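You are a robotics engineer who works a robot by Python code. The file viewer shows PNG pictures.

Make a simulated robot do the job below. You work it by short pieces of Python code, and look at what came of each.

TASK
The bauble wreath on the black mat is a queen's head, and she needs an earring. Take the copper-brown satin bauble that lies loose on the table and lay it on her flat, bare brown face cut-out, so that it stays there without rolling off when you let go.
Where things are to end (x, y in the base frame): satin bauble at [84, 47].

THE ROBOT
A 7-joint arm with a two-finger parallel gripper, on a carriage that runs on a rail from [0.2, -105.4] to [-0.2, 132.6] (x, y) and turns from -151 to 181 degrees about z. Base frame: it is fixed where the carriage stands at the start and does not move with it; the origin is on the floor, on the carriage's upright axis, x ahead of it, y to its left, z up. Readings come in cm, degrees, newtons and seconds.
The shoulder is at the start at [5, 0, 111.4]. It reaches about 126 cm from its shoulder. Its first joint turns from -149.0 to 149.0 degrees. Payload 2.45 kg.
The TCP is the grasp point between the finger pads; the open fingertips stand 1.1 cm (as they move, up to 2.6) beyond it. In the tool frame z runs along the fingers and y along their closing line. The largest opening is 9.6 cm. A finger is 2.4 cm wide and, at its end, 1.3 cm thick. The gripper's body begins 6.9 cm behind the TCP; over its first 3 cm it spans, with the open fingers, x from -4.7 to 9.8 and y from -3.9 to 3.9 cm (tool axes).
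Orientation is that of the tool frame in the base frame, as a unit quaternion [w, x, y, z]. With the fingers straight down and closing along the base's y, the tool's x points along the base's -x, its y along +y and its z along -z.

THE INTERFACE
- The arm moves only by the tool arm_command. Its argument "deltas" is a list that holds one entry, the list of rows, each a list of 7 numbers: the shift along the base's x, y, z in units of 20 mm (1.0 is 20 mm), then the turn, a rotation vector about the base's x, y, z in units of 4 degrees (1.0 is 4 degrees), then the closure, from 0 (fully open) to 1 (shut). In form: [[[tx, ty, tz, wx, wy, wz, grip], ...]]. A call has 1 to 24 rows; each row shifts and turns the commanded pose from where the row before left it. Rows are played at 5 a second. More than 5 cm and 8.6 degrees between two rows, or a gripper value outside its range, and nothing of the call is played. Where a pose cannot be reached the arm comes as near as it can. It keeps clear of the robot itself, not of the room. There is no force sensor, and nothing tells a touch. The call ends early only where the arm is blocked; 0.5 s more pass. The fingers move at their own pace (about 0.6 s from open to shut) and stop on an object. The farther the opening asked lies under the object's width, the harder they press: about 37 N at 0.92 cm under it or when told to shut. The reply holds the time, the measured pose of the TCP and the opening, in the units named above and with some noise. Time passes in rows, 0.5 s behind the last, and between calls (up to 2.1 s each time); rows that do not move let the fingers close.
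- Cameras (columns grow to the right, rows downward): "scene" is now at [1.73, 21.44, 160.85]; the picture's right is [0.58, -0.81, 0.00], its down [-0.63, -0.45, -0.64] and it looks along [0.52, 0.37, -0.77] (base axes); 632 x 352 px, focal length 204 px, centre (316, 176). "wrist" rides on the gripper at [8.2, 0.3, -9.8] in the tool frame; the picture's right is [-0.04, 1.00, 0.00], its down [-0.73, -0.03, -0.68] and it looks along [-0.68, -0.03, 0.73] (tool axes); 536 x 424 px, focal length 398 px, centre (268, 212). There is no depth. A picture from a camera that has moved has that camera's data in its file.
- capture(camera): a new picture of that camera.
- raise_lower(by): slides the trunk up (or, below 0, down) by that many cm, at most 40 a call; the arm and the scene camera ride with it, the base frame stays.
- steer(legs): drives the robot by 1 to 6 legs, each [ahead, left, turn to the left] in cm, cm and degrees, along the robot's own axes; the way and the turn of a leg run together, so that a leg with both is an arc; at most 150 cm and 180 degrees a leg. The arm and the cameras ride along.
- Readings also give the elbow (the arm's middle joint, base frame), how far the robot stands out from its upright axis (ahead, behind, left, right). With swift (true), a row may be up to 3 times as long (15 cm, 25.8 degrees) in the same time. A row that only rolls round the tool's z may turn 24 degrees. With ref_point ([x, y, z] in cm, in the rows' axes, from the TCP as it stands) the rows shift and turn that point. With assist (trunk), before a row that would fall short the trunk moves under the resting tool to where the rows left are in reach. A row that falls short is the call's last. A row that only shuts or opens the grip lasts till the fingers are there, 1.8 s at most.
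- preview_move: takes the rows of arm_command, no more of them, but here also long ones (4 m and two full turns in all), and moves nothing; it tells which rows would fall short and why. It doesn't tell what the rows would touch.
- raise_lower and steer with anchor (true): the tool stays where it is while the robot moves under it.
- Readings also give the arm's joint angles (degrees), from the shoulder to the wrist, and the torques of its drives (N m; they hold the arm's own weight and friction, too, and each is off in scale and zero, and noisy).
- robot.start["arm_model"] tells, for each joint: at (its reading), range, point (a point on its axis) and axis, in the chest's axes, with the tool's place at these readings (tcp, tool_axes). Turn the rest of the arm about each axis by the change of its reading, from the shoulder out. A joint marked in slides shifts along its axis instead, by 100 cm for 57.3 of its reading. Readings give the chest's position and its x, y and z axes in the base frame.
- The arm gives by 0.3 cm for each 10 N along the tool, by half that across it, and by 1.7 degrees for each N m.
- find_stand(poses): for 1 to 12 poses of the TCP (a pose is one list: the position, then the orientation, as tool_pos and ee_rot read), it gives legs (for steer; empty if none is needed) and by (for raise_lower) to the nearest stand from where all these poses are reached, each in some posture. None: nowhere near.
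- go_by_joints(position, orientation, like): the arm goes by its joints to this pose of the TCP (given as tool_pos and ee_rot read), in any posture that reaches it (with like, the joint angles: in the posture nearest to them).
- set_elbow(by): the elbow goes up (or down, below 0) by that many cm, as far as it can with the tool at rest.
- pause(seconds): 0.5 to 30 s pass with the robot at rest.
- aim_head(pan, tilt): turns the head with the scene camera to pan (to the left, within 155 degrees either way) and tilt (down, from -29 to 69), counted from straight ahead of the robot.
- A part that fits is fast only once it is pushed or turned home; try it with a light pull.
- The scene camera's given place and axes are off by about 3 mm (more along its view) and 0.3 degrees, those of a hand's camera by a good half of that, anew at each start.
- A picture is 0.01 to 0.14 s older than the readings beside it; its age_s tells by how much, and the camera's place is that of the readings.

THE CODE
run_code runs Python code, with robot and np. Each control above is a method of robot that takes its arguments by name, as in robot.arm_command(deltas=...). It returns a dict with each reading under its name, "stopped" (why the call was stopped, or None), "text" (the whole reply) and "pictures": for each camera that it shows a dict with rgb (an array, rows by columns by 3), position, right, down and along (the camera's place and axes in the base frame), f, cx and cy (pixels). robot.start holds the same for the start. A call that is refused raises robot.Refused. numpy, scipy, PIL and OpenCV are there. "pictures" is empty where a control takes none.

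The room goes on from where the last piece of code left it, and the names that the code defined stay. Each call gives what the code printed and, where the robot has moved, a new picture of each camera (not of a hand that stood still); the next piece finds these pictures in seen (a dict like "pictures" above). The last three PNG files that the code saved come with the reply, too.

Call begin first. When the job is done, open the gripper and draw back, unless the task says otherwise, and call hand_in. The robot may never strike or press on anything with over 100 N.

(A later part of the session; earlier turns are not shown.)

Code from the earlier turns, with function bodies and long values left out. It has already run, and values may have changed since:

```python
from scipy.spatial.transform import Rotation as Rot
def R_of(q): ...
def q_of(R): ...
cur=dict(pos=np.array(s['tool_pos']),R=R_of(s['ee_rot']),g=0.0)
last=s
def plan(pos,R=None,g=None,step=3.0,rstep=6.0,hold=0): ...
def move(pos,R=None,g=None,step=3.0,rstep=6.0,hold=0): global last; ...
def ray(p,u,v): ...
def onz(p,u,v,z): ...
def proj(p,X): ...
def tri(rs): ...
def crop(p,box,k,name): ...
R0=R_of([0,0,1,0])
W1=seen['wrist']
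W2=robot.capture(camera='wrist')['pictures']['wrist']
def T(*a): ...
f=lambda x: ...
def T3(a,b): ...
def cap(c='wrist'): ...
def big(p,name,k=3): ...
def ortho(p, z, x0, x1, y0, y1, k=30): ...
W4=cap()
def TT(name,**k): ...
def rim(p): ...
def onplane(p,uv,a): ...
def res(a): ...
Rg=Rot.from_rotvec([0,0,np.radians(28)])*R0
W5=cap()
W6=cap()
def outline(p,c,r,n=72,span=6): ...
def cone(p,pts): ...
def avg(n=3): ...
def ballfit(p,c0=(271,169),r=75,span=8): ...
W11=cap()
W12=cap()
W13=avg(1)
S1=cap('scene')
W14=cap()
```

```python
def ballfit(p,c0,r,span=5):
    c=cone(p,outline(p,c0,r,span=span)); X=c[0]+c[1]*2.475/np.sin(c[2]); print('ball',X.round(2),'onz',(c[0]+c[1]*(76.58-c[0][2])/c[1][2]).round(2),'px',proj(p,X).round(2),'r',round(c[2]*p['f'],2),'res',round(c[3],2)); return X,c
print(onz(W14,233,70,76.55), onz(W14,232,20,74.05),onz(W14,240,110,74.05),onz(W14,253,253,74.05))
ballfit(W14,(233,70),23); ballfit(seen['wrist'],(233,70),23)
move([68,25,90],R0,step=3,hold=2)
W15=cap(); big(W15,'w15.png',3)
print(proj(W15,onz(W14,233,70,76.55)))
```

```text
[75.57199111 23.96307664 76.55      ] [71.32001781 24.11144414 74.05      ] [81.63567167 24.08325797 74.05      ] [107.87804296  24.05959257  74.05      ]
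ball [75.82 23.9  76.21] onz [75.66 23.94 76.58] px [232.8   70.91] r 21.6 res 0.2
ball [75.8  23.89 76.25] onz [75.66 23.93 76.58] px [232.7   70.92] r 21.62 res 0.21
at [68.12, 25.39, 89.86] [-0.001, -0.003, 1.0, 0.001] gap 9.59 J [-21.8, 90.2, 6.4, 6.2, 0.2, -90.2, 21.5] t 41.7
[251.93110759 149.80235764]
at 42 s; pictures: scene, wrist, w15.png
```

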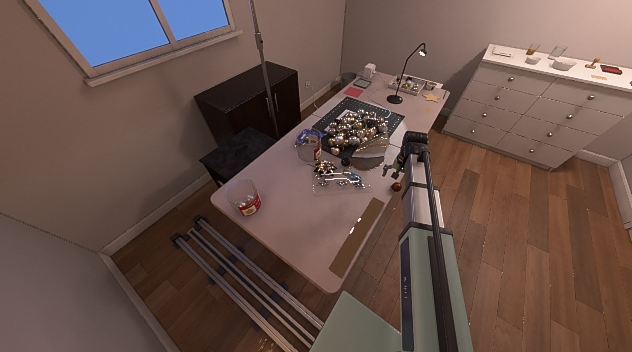

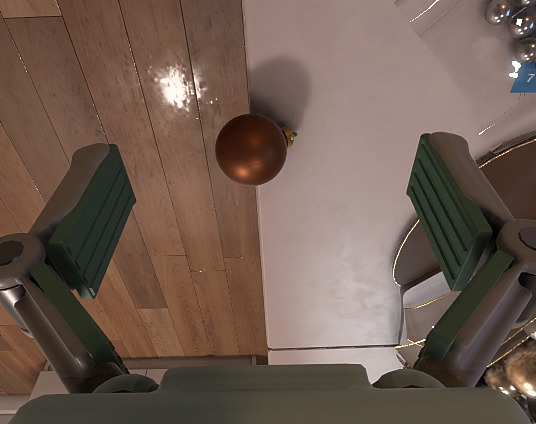

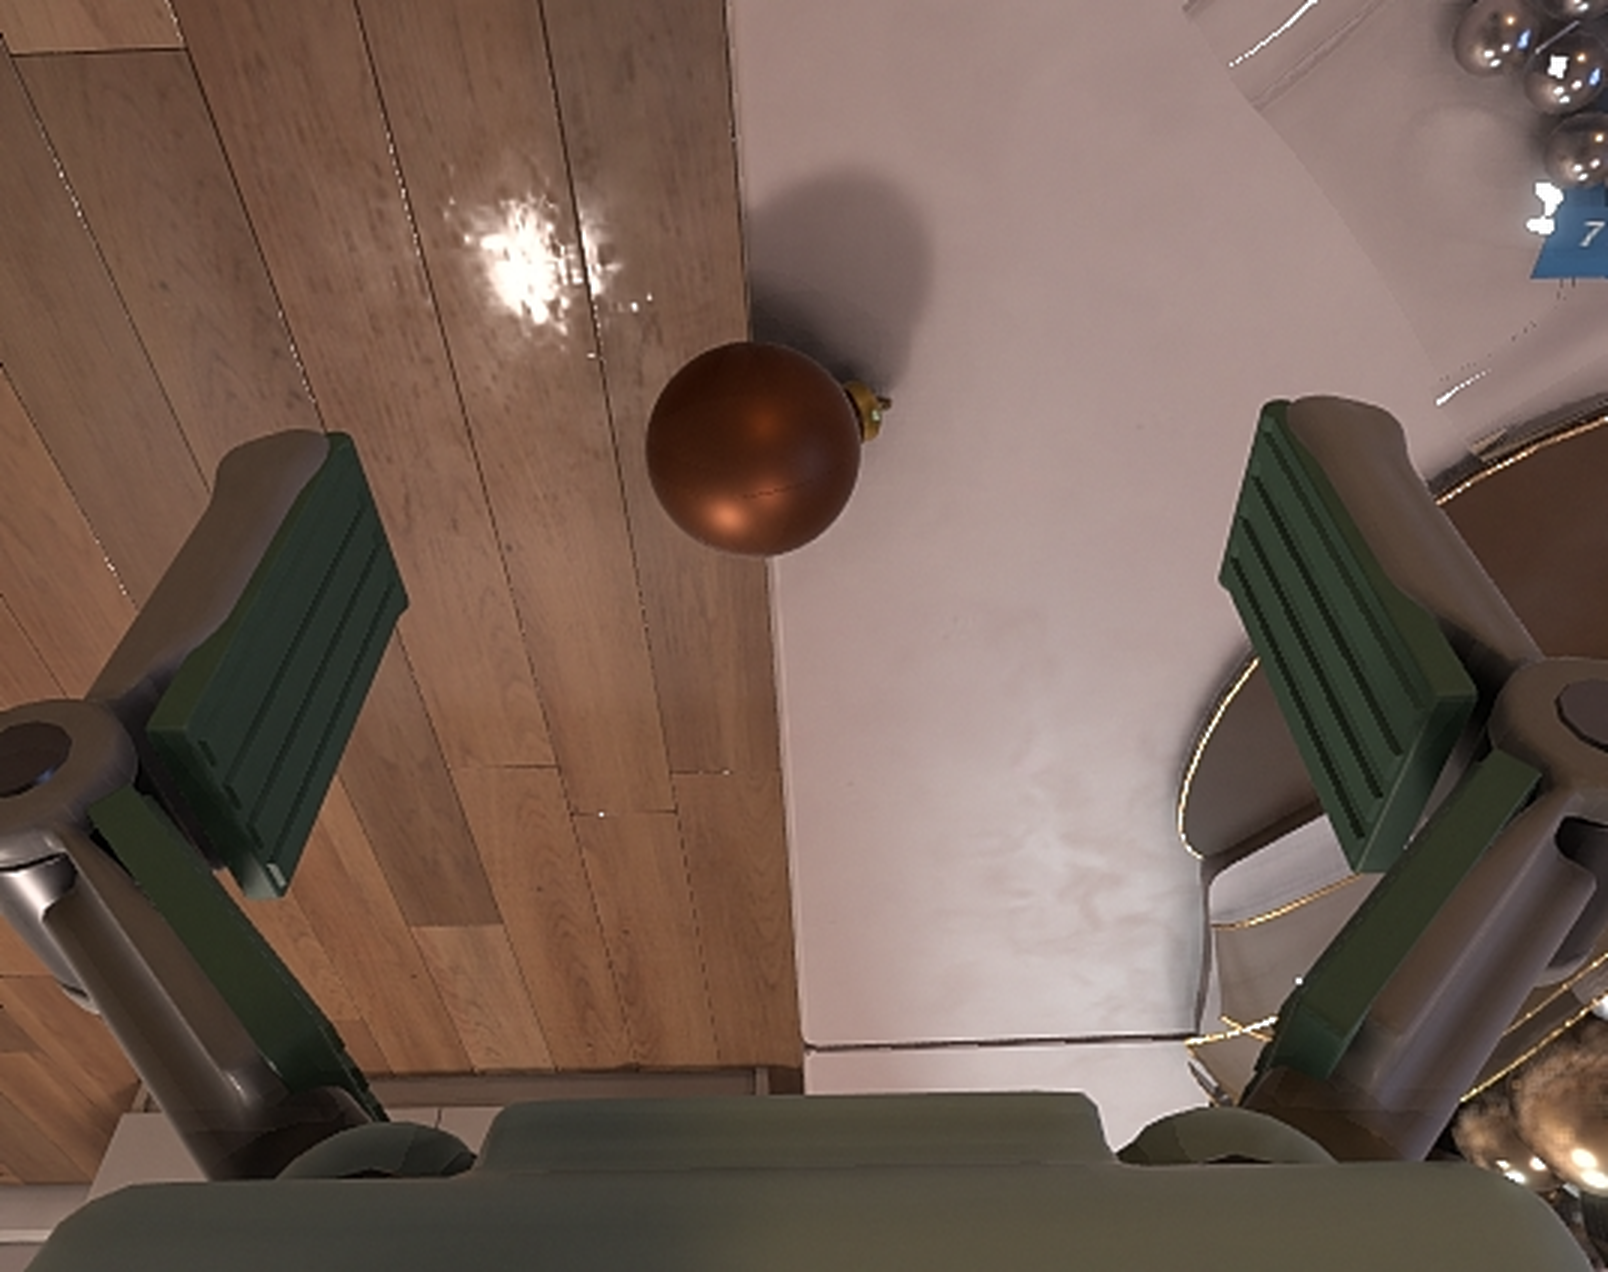

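```python
X15,c15=ballfit(W15,(251,149.5),35.5)
X14,c14=ballfit(W14,(233,70),22)
print(tri([(c14[0],c14[1]),(c15[0],c15[1])]))
Rp=Rot.from_rotvec([0,0,np.radians(-70)])*R0
move([75.7,23.9,87],Rp,step=1.5,rstep=6,hold=3)
W16=avg(1); big(W16,'w16.png',2)
uv=proj(W16,[75.7,23.9,76.55]); print(uv)
X16,c16=ballfit(W16,uv,2.475/np.linalg.norm(W16['position']-np.array([75.7,23.9,76.55]))*398*1.07,span=8)
print(tri([(c[0],c[1]) for c in (c14,c15,c16)]))
```

```text
ball [75.59 23.92 76.57] onz [75.59 23.92 76.58] px [251.34 150.22] r 35.15 res 0.17
ball [75.82 23.9  76.21] onz [75.66 23.94 76.58] px [232.8   70.91] r 21.6 res 0.2
(array([75.79559349, 23.90178136, 76.26512917]), [0.0017330184444291517, 0.0017330184444259446])
at [75.77, 23.98, 86.98] [0.001, 0.573, 0.82, -0.001] gap 9.59 J [-18.8, 87.9, 8.3, 8.1, -0.1, -88.0, 88.6] t 44.8
avg [75.76 23.98 86.99] [0. 0. 0.] [9.59] [-0.4  18.59 -0.25 -0.9  -0.15 -0.08  0.11]
[266.32264397  58.93756701]
ball [75.7  23.9  76.53] onz [75.69 23.92 76.58] px [266.31  58.8 ] r 44.76 res 0.21
(array([75.69773824, 23.90441388, 76.45971182]), [0.023556279132479162, 0.027792429458576604, 0.03134851870074826])
at 45 s; pictures: scene, wrist, w16.png
```

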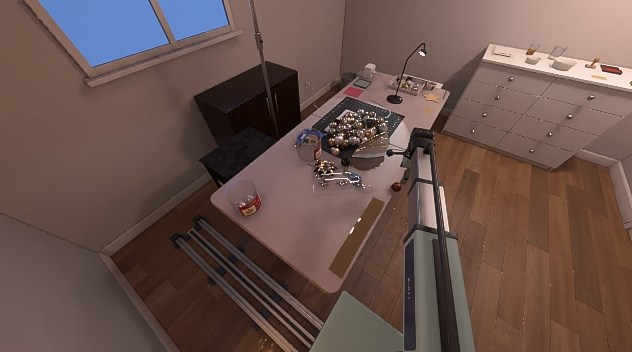

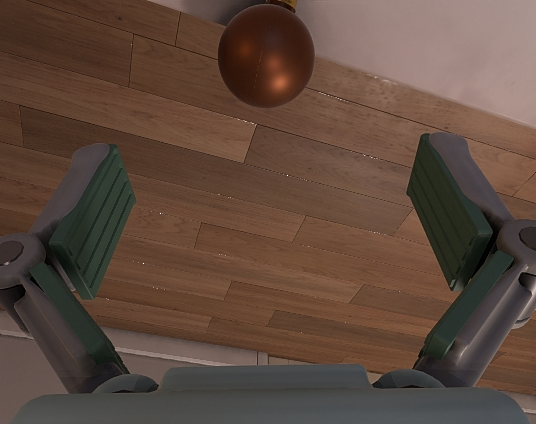

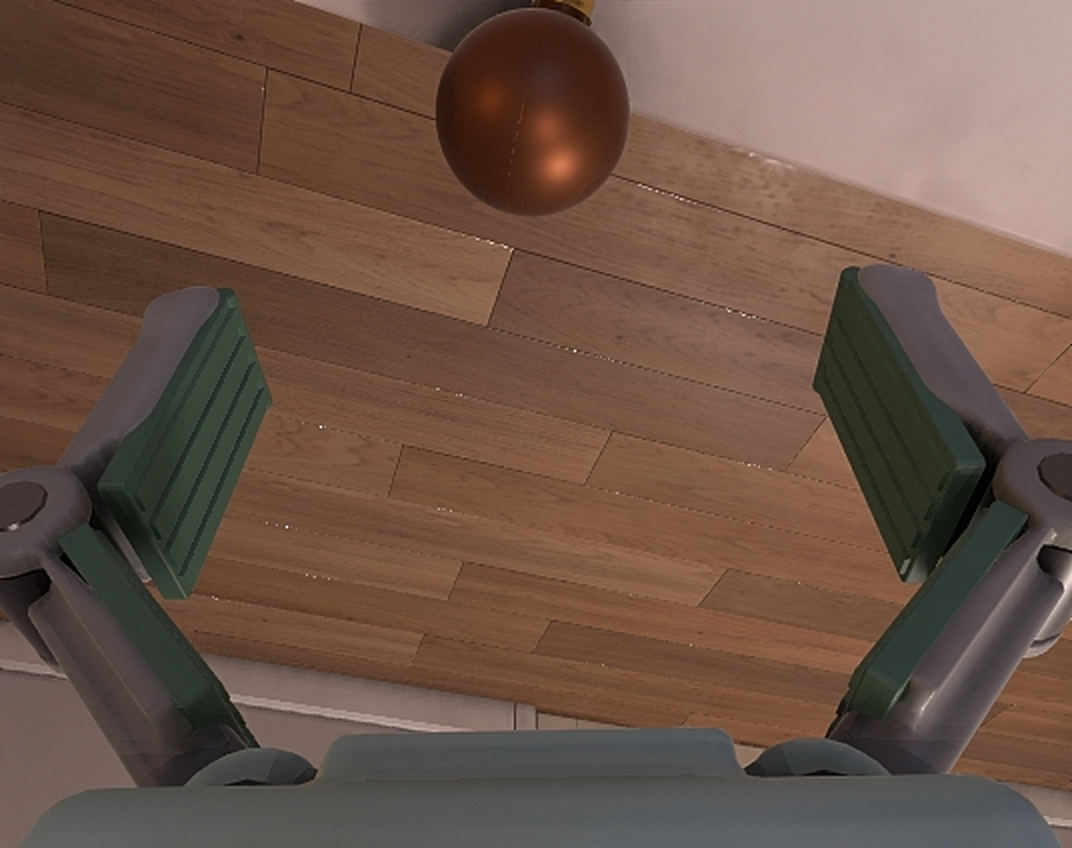

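```python
move([75.7,23.9,77.1],Rp,step=0.8,hold=3)
W17=avg(1); big(W17,'w17.png',2)
uv=proj(W17,[75.7,23.9,76.55])
X17,c17=ballfit(W17,uv,76,span=8)
print('ball in tool',R_of(last['ee_rot']).inv().apply(X17-np.array(last['tool_pos'])))
```

```text
at [75.54, 23.87, 77.17] [0.001, 0.572, 0.82, -0.001] gap 9.59 J [-18.8, 80.5, 8.6, 8.4, -0.1, -80.5, 88.5] t 48.6
avg [75.53 23.87 77.18] [0. 0. 0.] [9.59] [ 2.000e-01  1.919e+01 -4.280e+00 -3.410e+00 -1.300e-01 -3.000e-02
  1.000e-02]
ball [75.67 23.98 76.46] onz [75.64 24.07 76.58] px [269.67 175.47] r 74.32 res 0.12
ball in tool [0.06389613 0.16117797 0.70698755]
at 49 s; pictures: scene, wrist, w17.png
```

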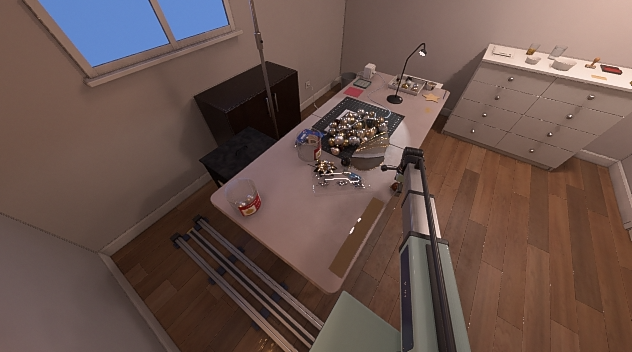

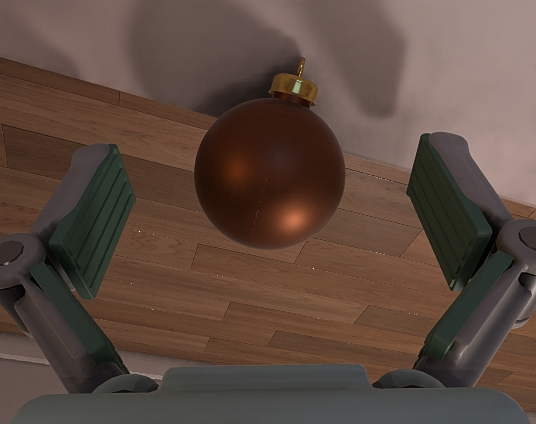

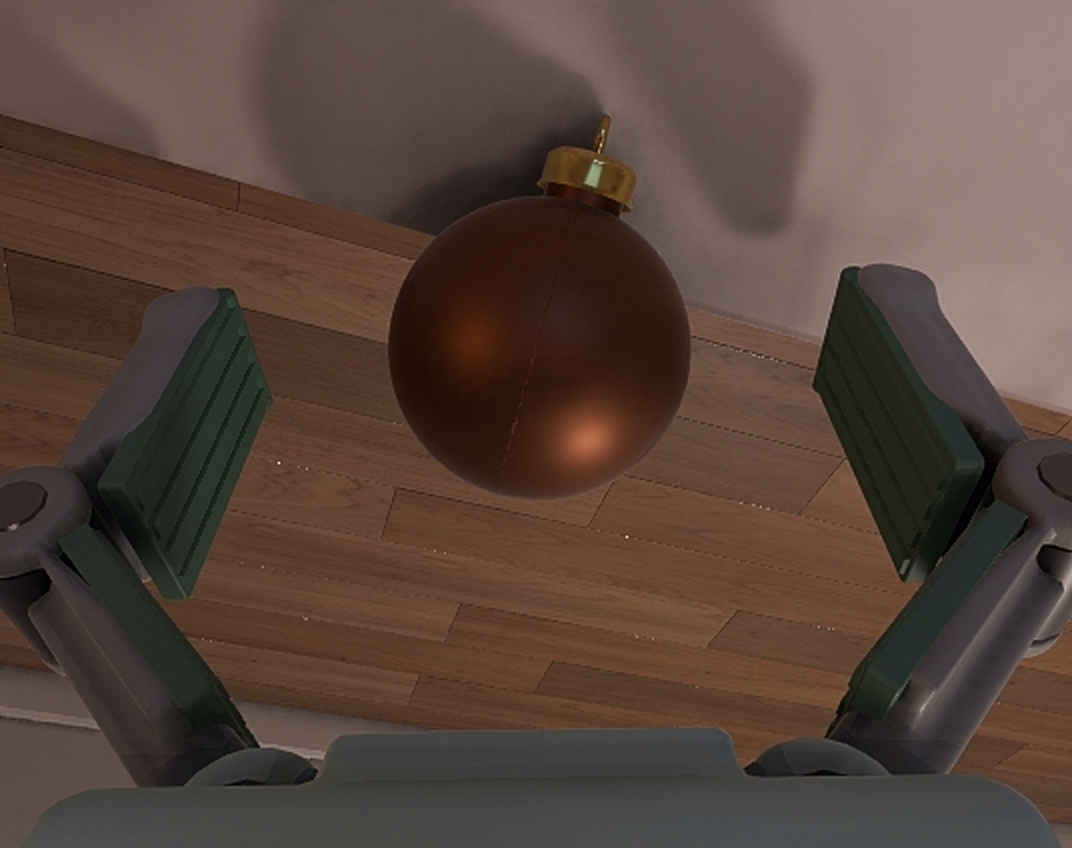

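```python
typ=Rp.apply([0,1,0])
move(cur['pos']+0.05*typ+[0,0,-0.2],hold=2)
move(cur['pos'],g=1-7.5/9.6,hold=2)
move(cur['pos'],g=1-5.8/9.6,hold=2)
W18=avg(1); big(W18,'w18.png',2)
X18,c18=ballfit(W18,(269,179),75,span=7)
```

```text
at [75.7, 23.8, 76.82] [0.001, 0.572, 0.82, -0.001] gap 9.59 J [-18.7, 80.2, 8.6, 8.4, -0.1, -80.3, 88.4] t 49.8
at [75.7, 23.79, 76.82] [0.001, 0.572, 0.82, -0.001] gap 7.48 J [-18.7, 80.2, 8.6, 8.4, -0.1, -80.3, 88.4] t 50.8
at [75.78, 23.8, 76.91] [0.001, 0.572, 0.82, -0.001] gap 5.78 J [-18.7, 80.3, 8.6, 8.4, -0.1, -80.4, 88.4] t 52.0
avg [75.78 23.81 76.91] [0. 0. 0.] [5.78] [-0.58 18.99 -4.52 -3.27 -0.15 -0.05 -0.11]
ball [75.72 24.   76.62] onz [75.73 23.98 76.58] px [265.24 177.74] r 75.62 res 0.16
at 53 s; pictures: scene, wrist, w18.png
```

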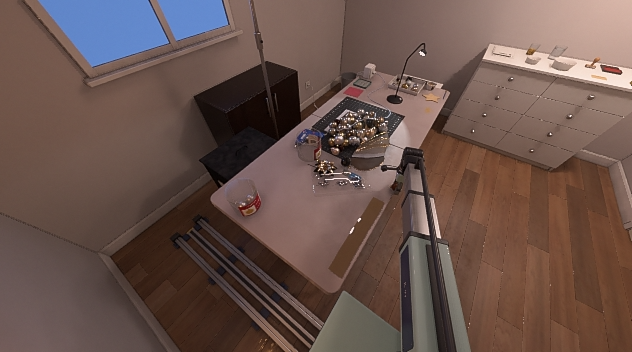

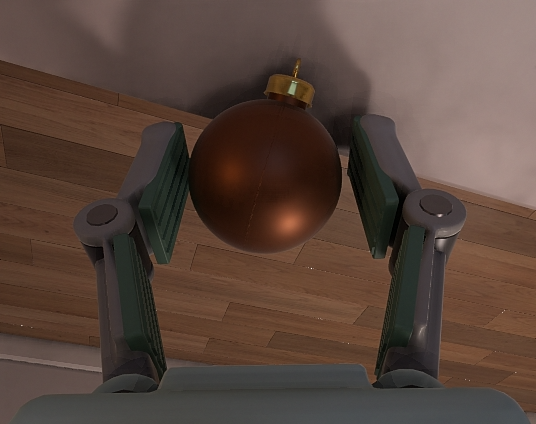

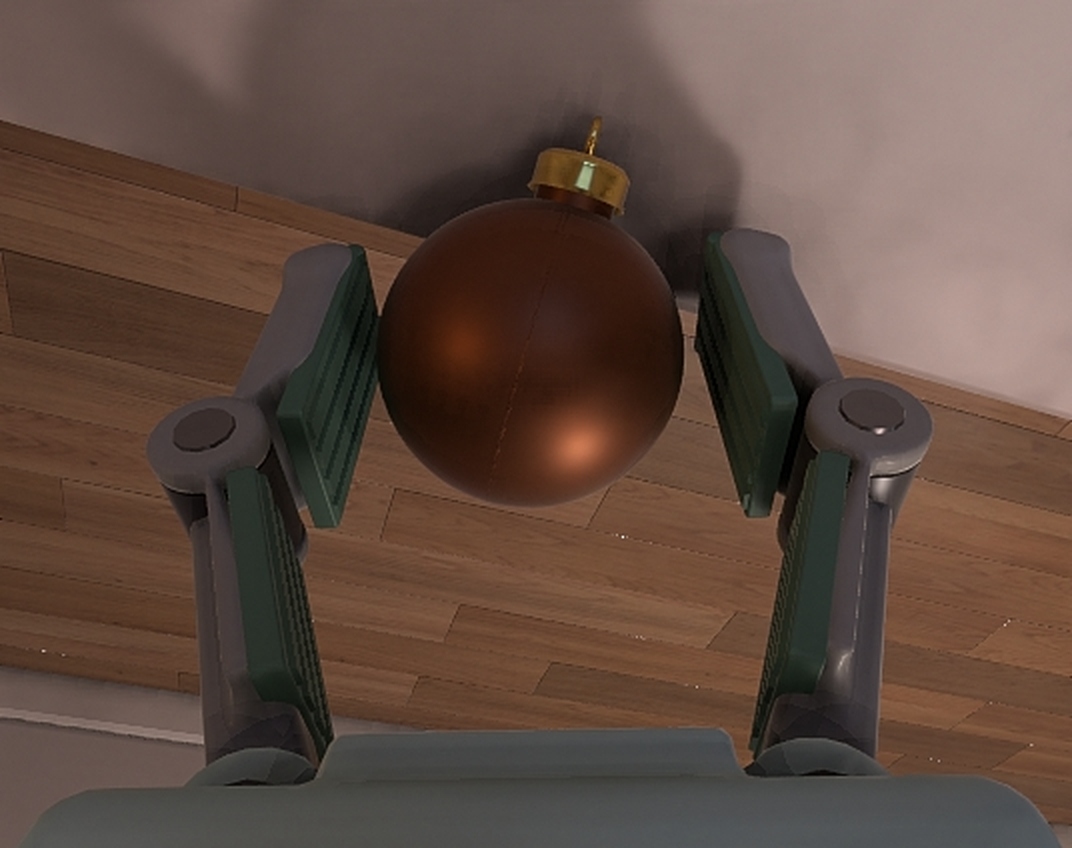

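```python
move(cur['pos'],g=1-4.2/9.6,hold=4)
W19=avg(2); big(W19,'w19.png',2)
X19,c19=ballfit(W19,(269,178),75,span=7)
grasp_cmd=cur['pos'].copy(); grasp_cam=np.array(W19['position']); print(grasp_cmd,grasp_cam)
```

```text
at [75.78, 23.81, 76.9] [0.001, 0.572, 0.82, -0.001] gap 4.94 J [-18.7, 80.3, 8.6, 8.4, -0.1, -80.4, 88.4] t 54.1
avg [75.78 23.81 76.9 ] [0. 0. 0.] [4.94, 4.94] [-0.1  19.03 -4.42 -3.64 -0.12 -0.08 -0.02]
ball [75.83 24.05 76.62] onz [75.84 24.02 76.58] px [268.77 177.48] r 75.66 res 0.25
[75.74698463 23.91710101 76.9       ] [73.33 31.69 86.95]
at 55 s; pictures: scene, wrist, w19.png
```

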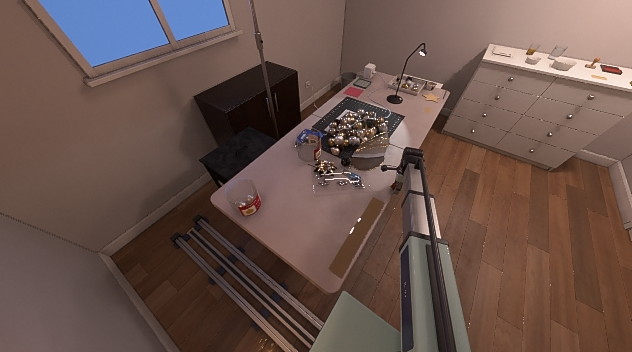

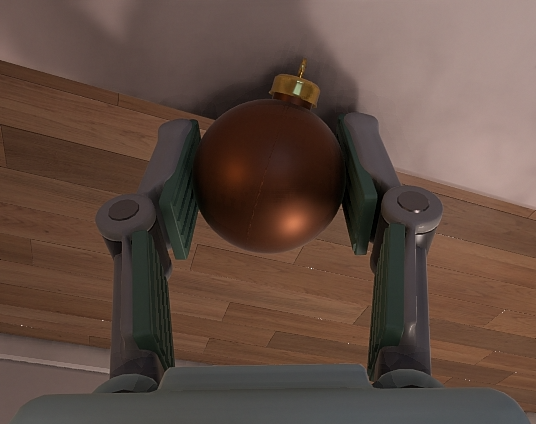

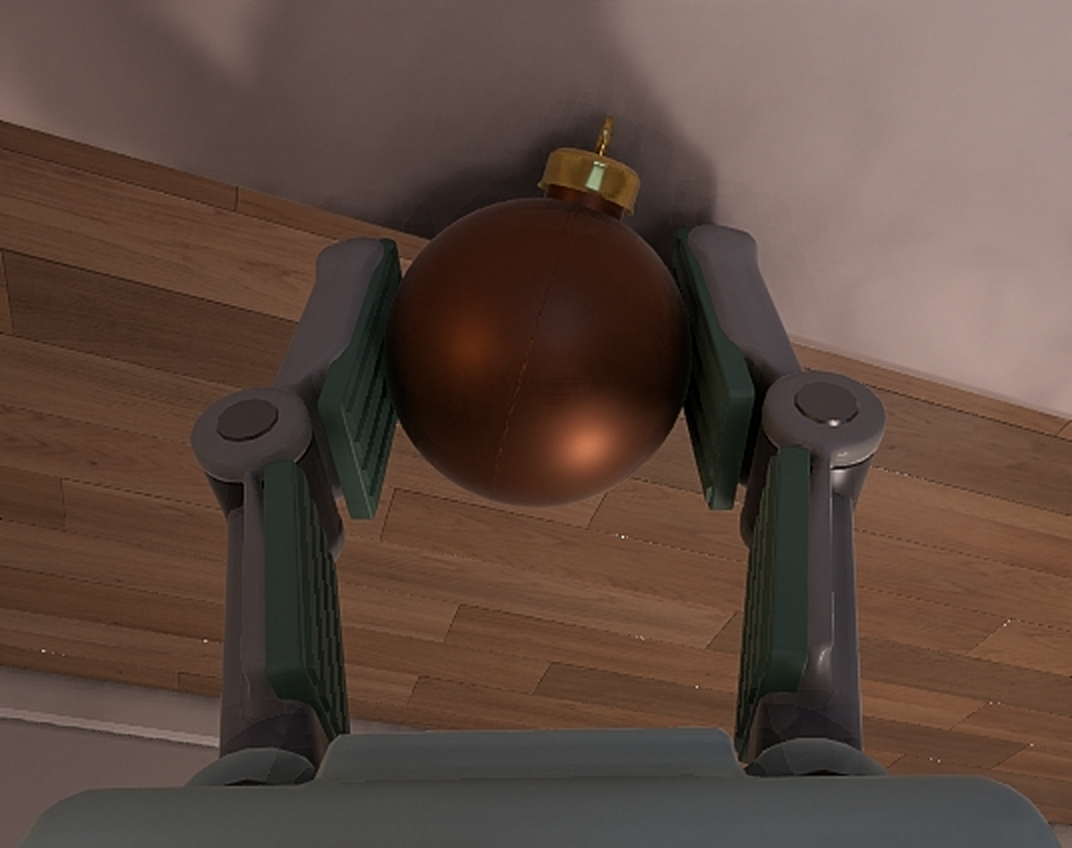

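```python
move(cur['pos']+[0,0.3,1.5],step=0.5)
move([82,32.5,78.4],step=1.0,hold=1)
W20=cap(); X20,_=ballfit(W20,(269,178),75,span=7)
```

```text
at [75.79, 24.26, 78.37] [0.001, 0.572, 0.82, -0.001] gap 4.94 J [-19.0, 81.4, 8.6, 8.4, -0.1, -81.5, 88.7] t 56.3
at [82.19, 32.48, 78.53] [0.001, 0.572, 0.82, -0.001] gap 4.94 J [-22.9, 82.4, 11.1, 10.9, -0.1, -82.5, 92.6] t 59.0
ball [82.03 32.5  78.09] onz [82.4  31.38 76.58] px [268.89 177.87] r 75.78 res 0.15
at 59 s; pictures: scene, wrist
```

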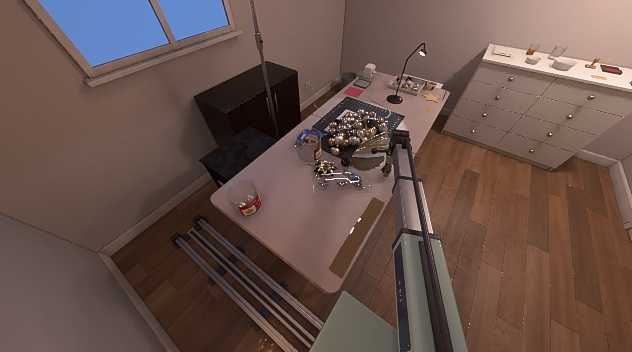

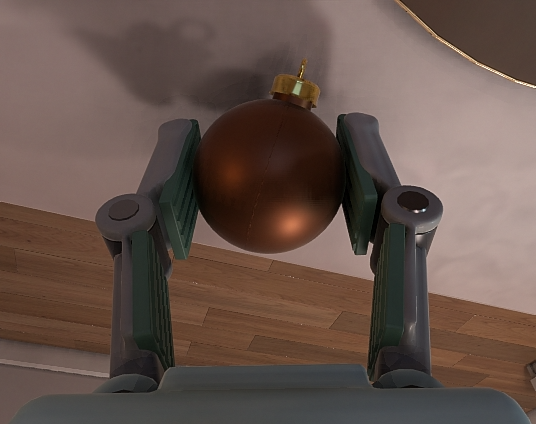

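```python
move([84,34,78.8],Rg,step=1.0,rstep=4.5,hold=1)
W21=cap(); X21,_=ballfit(W21,(269,178),75,span=7)
```

```text
at [84.04, 34.11, 78.96] [0.001, -0.241, 0.97, 0.0] gap 4.94 J [-23.3, 82.9, 11.7, 11.6, 0.0, -82.8, -4.6] t 63.9
ball [84.05 33.94 78.48] onz [85.38 34.59 76.58] px [268.87 177.68] r 75.75 res 0.11
at 64 s; pictures: scene, wrist
```

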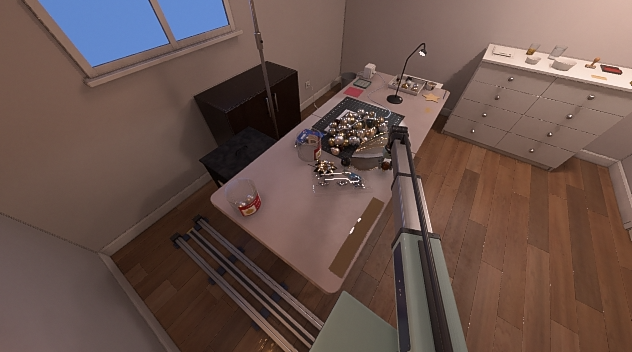

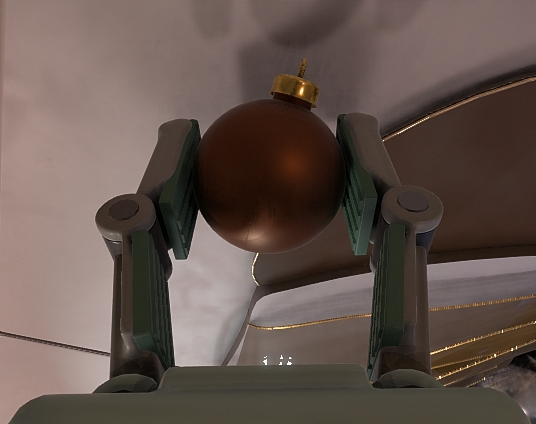

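```python
move([83.85,46.9,78.8],Rg,step=1.0,hold=2)
W22=avg(1); big(W22,'w22.png',3)
X22,_=ballfit(W22,(269,178),75,span=4)
print('cam',W22['position'])
print(T((W12,852/2,84/2),(W13,1390/3,289/3),(W4,1171/3,298/3),(W1,1566/3,163/3)))
print(T((W12,158/2,260/2),(W13,113/3,578/3),(W4,551/3,844/3),(W6,1322/3,164/3),(W5,1225/3,507/3)))
print('mat5',T((W12,872/2,141/2),(W13,1418/3,378/3),(W4,1243/3,342/3),(W2,1193/3,316/3)))
print('mat6',T((W12,937/2,177/2),(W13,1533/3,437/3),(W4,1348/3,338/3),(W2,1271/3,313/3)))
```

```text
at [83.75, 47.07, 78.93] [0.001, -0.241, 0.97, -0.001] gap 4.94 J [-30.8, 83.3, 13.4, 13.2, -0.1, -83.2, 3.0] t 67.0
avg [83.75 47.06 78.93] [0. 0. 0.] [4.94] [-0.35 23.13 -2.79 -2.26 -0.21 -0.11 -0.13]
ball [83.77 46.96 78.46] onz [85.1  47.61 76.58] px [268.91 177.59] r 75.73 res 0.13
cam [76.52 43.46 88.77]
(array([80.07536673, 54.54967869, 74.69734547]), [0.04185548410912774, 0.1276109727491625, 0.07173891725348916, 0.05185074250791419])
(array([94.0322798 , 38.28300246, 74.71184859]), [0.1520440527202568, 0.10074426647933074, 0.01753285575256043, 0.034189767947122564, 0.06504301133542235])
mat5 (array([81.19456911, 56.46487105, 74.24272524]), [0.07735985126679895, 0.09521802200796994, 0.07820837095912218, 0.08711284818191177])
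mat6 (array([81.19979193, 58.99825467, 74.23998494]), [0.06581099283381359, 0.09118529468258739, 0.08618710777476682, 0.07781540989917049])
at 68 s; pictures: scene, wrist, w22.png
```

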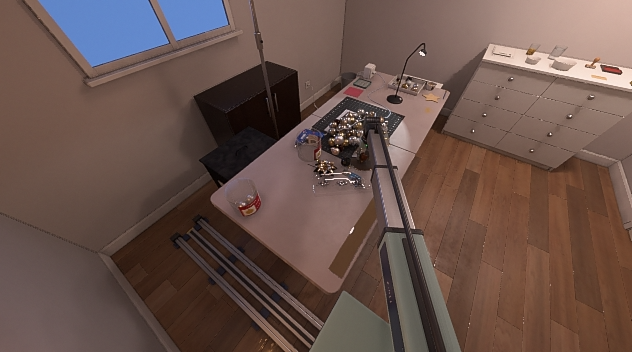

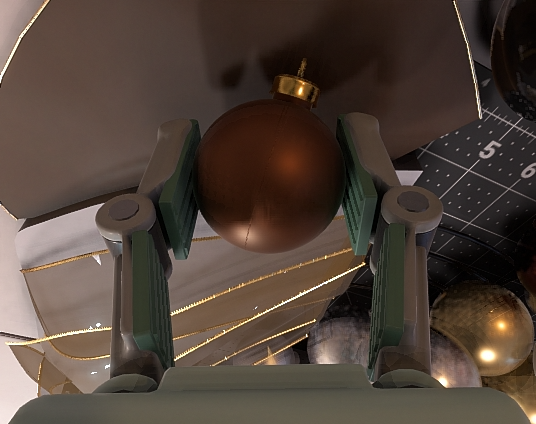

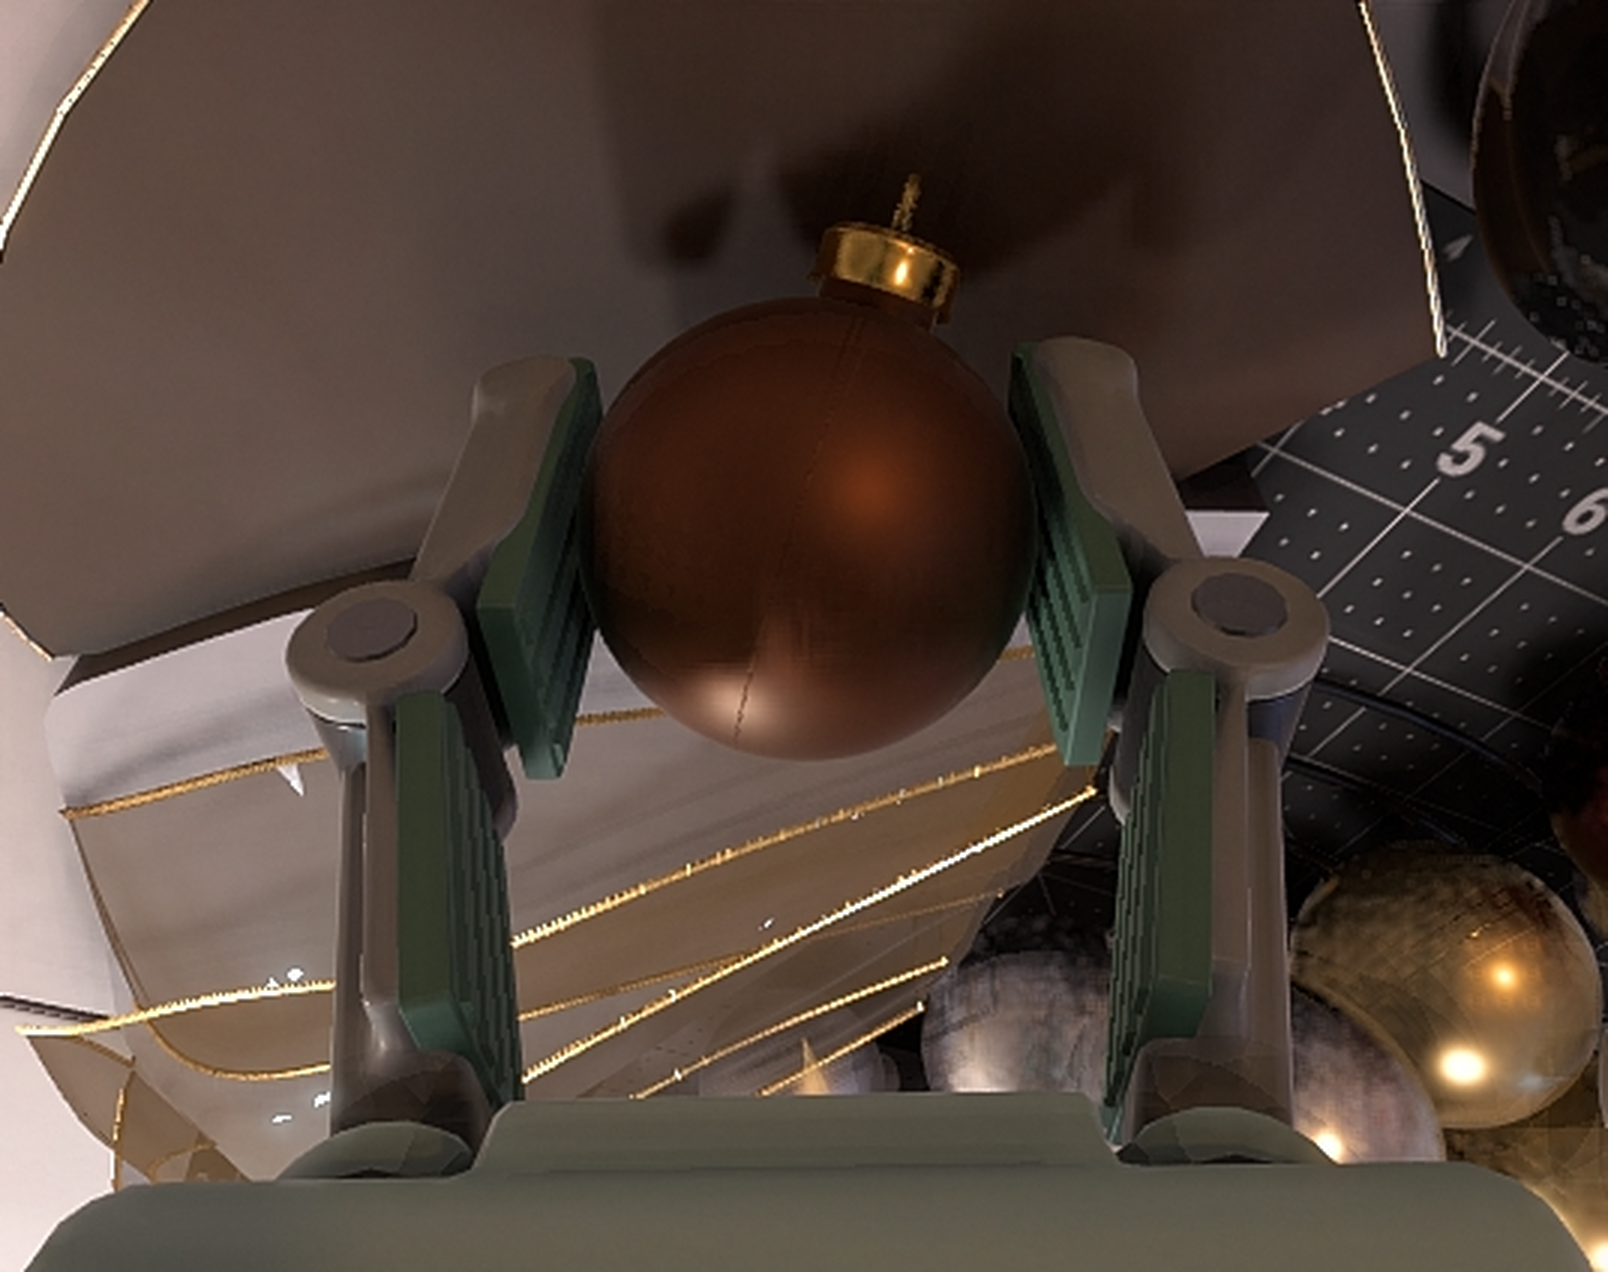

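```python
def probe(z):
    move([83.87,46.9,z],Rg,step=0.3,hold=1)
    W=avg(2); X,c=ballfit(W,(269,178),75,span=4); print('   cmd',z,'camz',W['position'][2]); return W
for z in (78.2,77.85,77.7):
    W23=probe(z)
big(W23,'w23.png',2)
```

```text
at [83.86, 47.06, 78.28] [0.001, -0.241, 0.97, 0.0] gap 4.94 J [-30.8, 82.9, 13.4, 13.2, 0.0, -82.8, 3.0] t 68.5
avg [83.85 47.06 78.27] [0. 0. 0.] [4.94, 4.94] [-2.000e-02  2.297e+01 -3.340e+00 -2.900e+00 -1.200e-01 -9.000e-02
 -8.000e-02]
ball [83.85 47.16 77.88] onz [84.76 47.61 76.58] px [268.89 177.65] r 75.77 res 0.15
   cmd 78.2 camz 88.2
at [83.93, 47.1, 77.97] [0.001, -0.241, 0.97, 0.0] gap 4.94 J [-30.8, 82.7, 13.4, 13.3, 0.0, -82.6, 2.9] t 70.2
avg [83.92 47.11 77.96] [0. 0. 0.] [4.94, 4.94] [-0.4  22.66 -3.06 -2.66 -0.15 -0.15 -0.07]
ball [83.81 46.9  77.59] onz [84.52 47.25 76.58] px [268.89 177.56] r 75.83 res 0.19
   cmd 77.85 camz 87.91
at [83.89, 46.96, 77.78] [0.001, -0.241, 0.97, 0.0] gap 4.94 J [-30.8, 82.6, 13.4, 13.2, 0.0, -82.5, 2.9] t 71.7
avg [83.89 46.96 77.78] [0. 0. 0.] [4.94, 4.94] [-4.000e-02  2.284e+01 -3.440e+00 -2.380e+00 -1.800e-01 -6.000e-02
  1.000e-02]
ball [83.69 46.92 77.3 ] onz [84.2  47.16 76.58] px [268.82 176.95] r 76.35 res 0.2
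   cmd 77.7 camz 87.55
at 73 s; pictures: scene, wrist, w23.png
```

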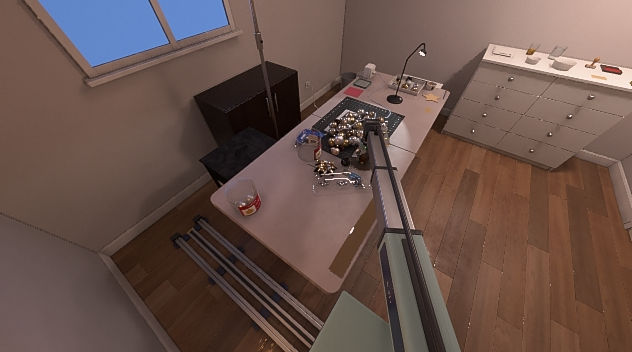

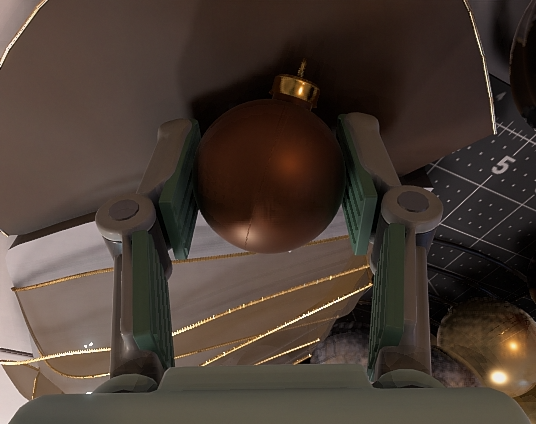

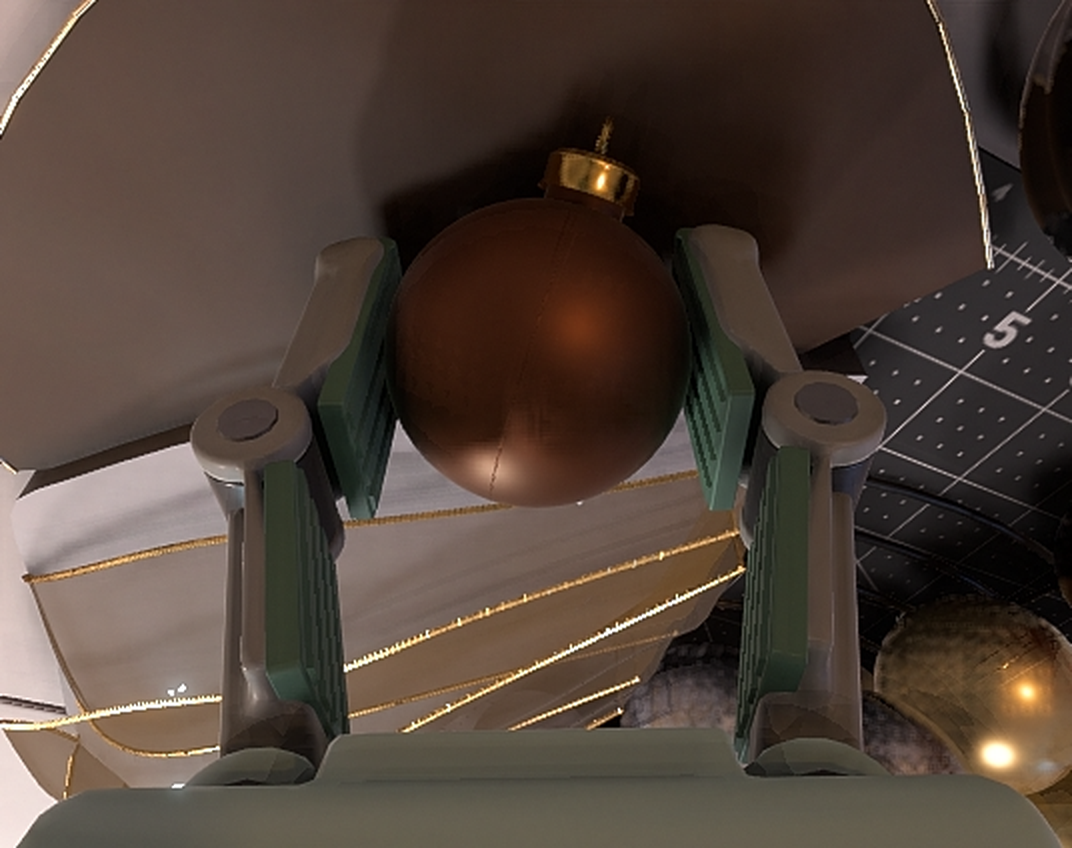

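```python
def probe2(z):
    move([83.87,46.9,z],Rg,step=0.3,hold=1)
    P=[robot.pause(seconds=0.5) for i in range(3)]
    tq=np.mean([p['joint torques'] for p in P],0); W=cap()
    print('  cmd',z,'tq',tq.round(2),'camz',W['position'][2]); ballfit(W,(269,178),75,span=4); return W,tq
for z in (77.58,77.47,77.37):
    W24,tq=probe2(z)
    if tq[1]<21.9: break
big(W24,'w24.png',2)
```

```text
at [83.94, 46.98, 77.67] [0.001, -0.241, 0.97, 0.0] gap 4.94 J [-30.8, 82.5, 13.4, 13.3, 0.0, -82.5, 2.9] t 73.2
  cmd 77.58 tq [-0.43 22.65 -2.96 -2.53 -0.11 -0.05 -0.03] camz 87.59
ball [83.74 46.87 77.33] onz [84.26 47.12 76.58] px [268.77 177.01] r 76.31 res 0.22
at [83.95, 46.98, 77.66] [0.001, -0.241, 0.97, 0.0] gap 4.94 J [-30.8, 82.5, 13.4, 13.3, 0.0, -82.4, 2.9] t 75.2
  cmd 77.47 tq [-0.36 20.51 -2.77 -2.63 -0.17 -0.15 -0.04] camz 87.57
ball [83.73 46.86 77.33] onz [84.25 47.12 76.58] px [268.8  176.93] r 76.35 res 0.16
at 77 s; pictures: scene, wrist, w24.png
```

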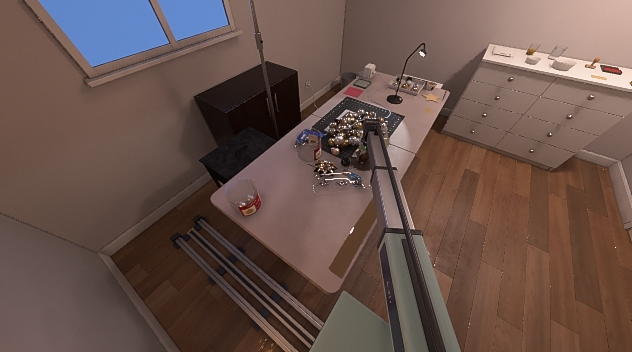

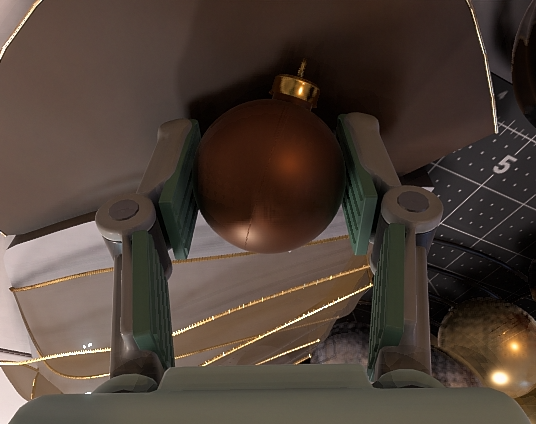

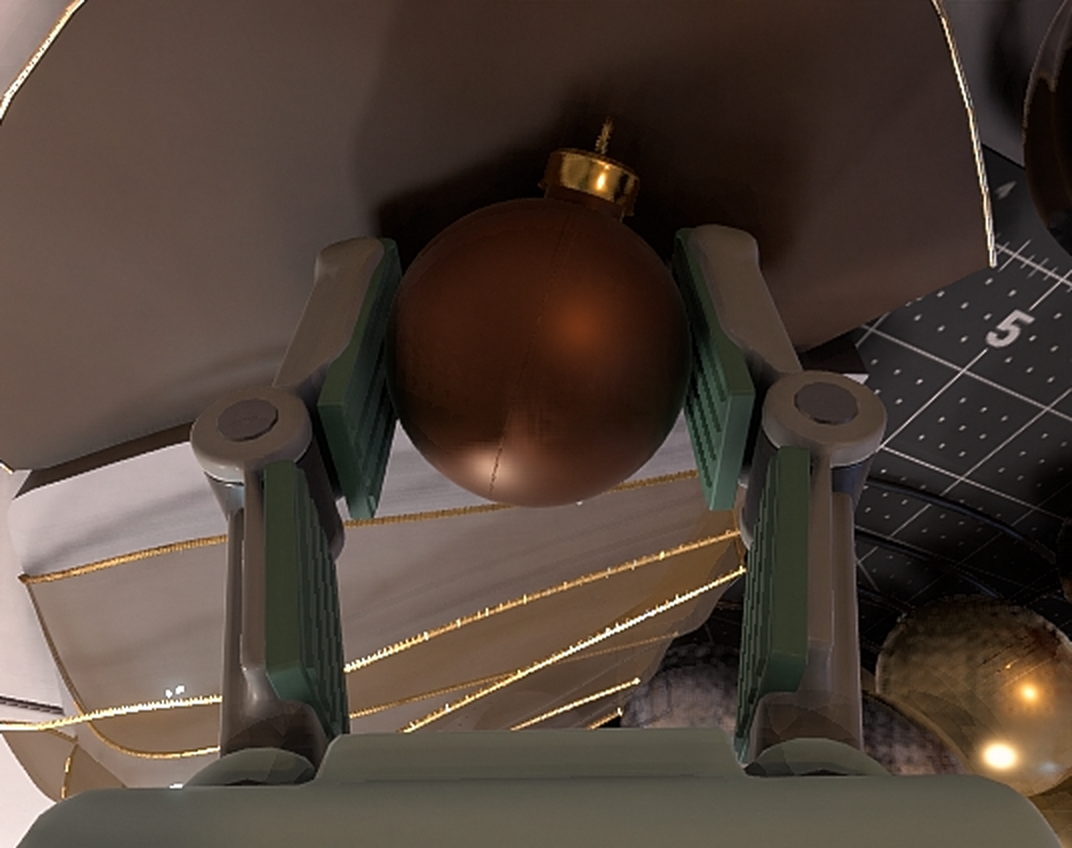

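```python
W25,tq=probe2(77.54)
move(cur['pos'],g=1-4.8/9.6,hold=2)
move(cur['pos'],g=1-5.4/9.6,hold=3)
W26=cap(); ballfit(W26,(269,178),75,span=5)
robot.pause(seconds=2)
W27=cap(); ballfit(W27,(269,178),75,span=5); big(W27,'w27.png',2)
```

```text
at [83.95, 46.98, 77.67] [0.001, -0.241, 0.97, 0.0] gap 4.94 J [-30.8, 82.5, 13.4, 13.3, 0.0, -82.4, 2.9] t 77.2
  cmd 77.54 tq [-0.15 22.87 -3.16 -2.74 -0.13 -0.13 -0.06] camz 87.59
ball [83.74 46.86 77.33] onz [84.26 47.12 76.58] px [268.77 177.03] r 76.29 res 0.22
at [83.94, 46.98, 77.7] [0.001, -0.241, 0.97, 0.0] gap 4.94 J [-30.8, 82.5, 13.4, 13.3, 0.0, -82.4, 2.9] t 79.7
at [83.85, 46.93, 77.63] [0.001, -0.241, 0.97, 0.0] gap 5.37 J [-30.8, 82.5, 13.4, 13.3, 0.0, -82.4, 2.9] t 80.9
ball [83.85 47.03 77.23] onz [84.31 47.25 76.58] px [268.99 177.98] r 76.31 res 0.16
ball [83.86 47.03 77.23] onz [84.32 47.25 76.58] px [268.93 178.06] r 76.27 res 0.1
at 83 s; pictures: scene, wrist, w27.png
```

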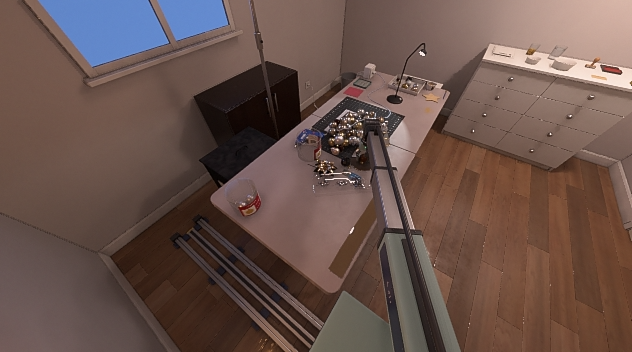

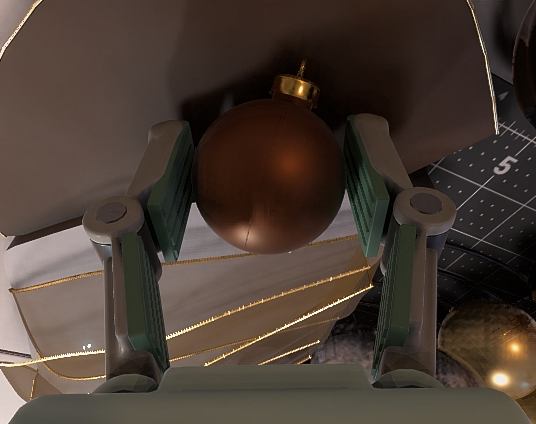

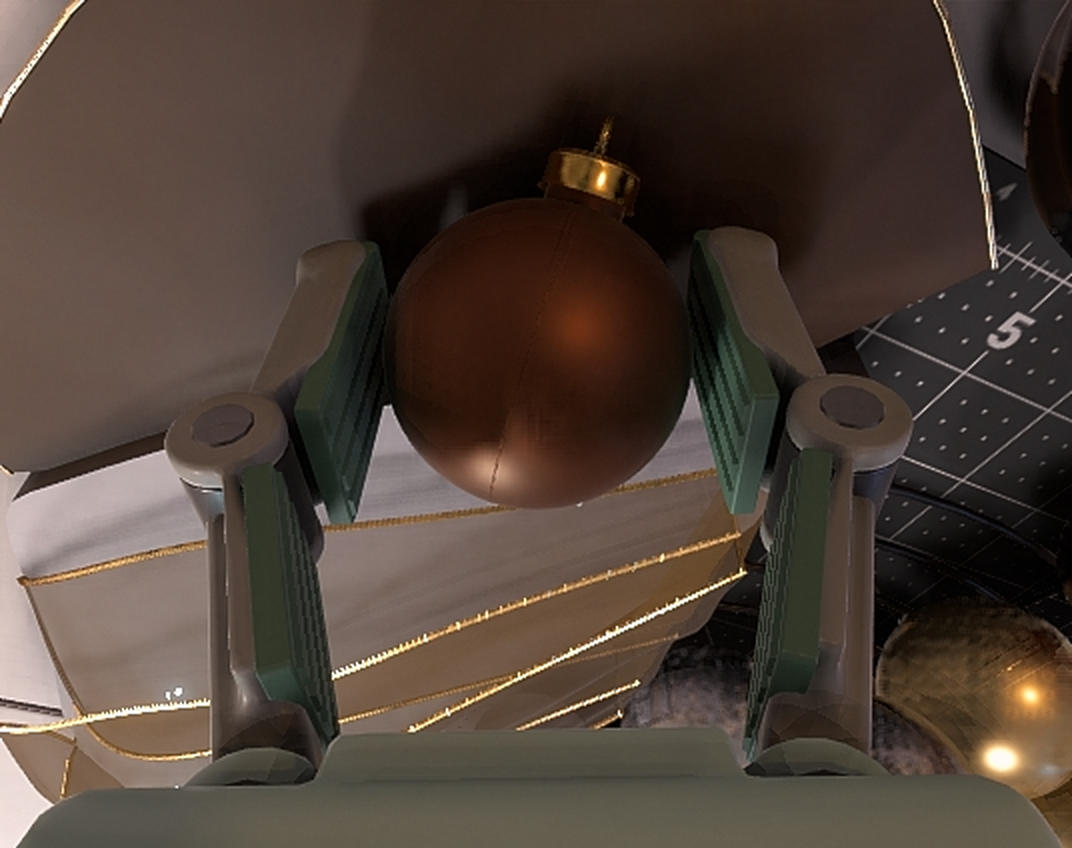

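```python
move(cur['pos'],g=1-6.2/9.6,hold=2)
move(cur['pos'],g=1-7.0/9.6,hold=2)
W28=cap(); ballfit(W28,(269,178),75,span=5)
move([83.87,46.9,84],step=0.7)
move([83.87,46.9,90],step=1.5,hold=1)
W29=cap(); big(W29,'w29.png',2)
```

```text
at [83.85, 46.93, 77.63] [0.001, -0.241, 0.97, 0.0] gap 6.19 J [-30.8, 82.5, 13.4, 13.3, 0.0, -82.4, 2.9] t 83.9
at [83.85, 46.93, 77.63] [0.001, -0.241, 0.97, 0.0] gap 6.94 J [-30.8, 82.5, 13.4, 13.3, 0.0, -82.4, 2.9] t 84.9
ball [83.86 47.03 77.22] onz [84.31 47.24 76.58] px [268.86 178.13] r 76.26 res 0.13
at [83.87, 46.92, 84.17] [0.001, -0.241, 0.97, 0.0] gap 6.94 J [-30.7, 86.6, 13.2, 13.1, 0.0, -86.4, 2.9] t 87.3
at [83.84, 46.88, 90.19] [0.001, -0.241, 0.97, 0.0] gap 6.94 J [-30.7, 90.3, 13.2, 13.0, 0.0, -90.2, 2.9] t 88.6
at 89 s; pictures: scene, wrist, w29.png
```

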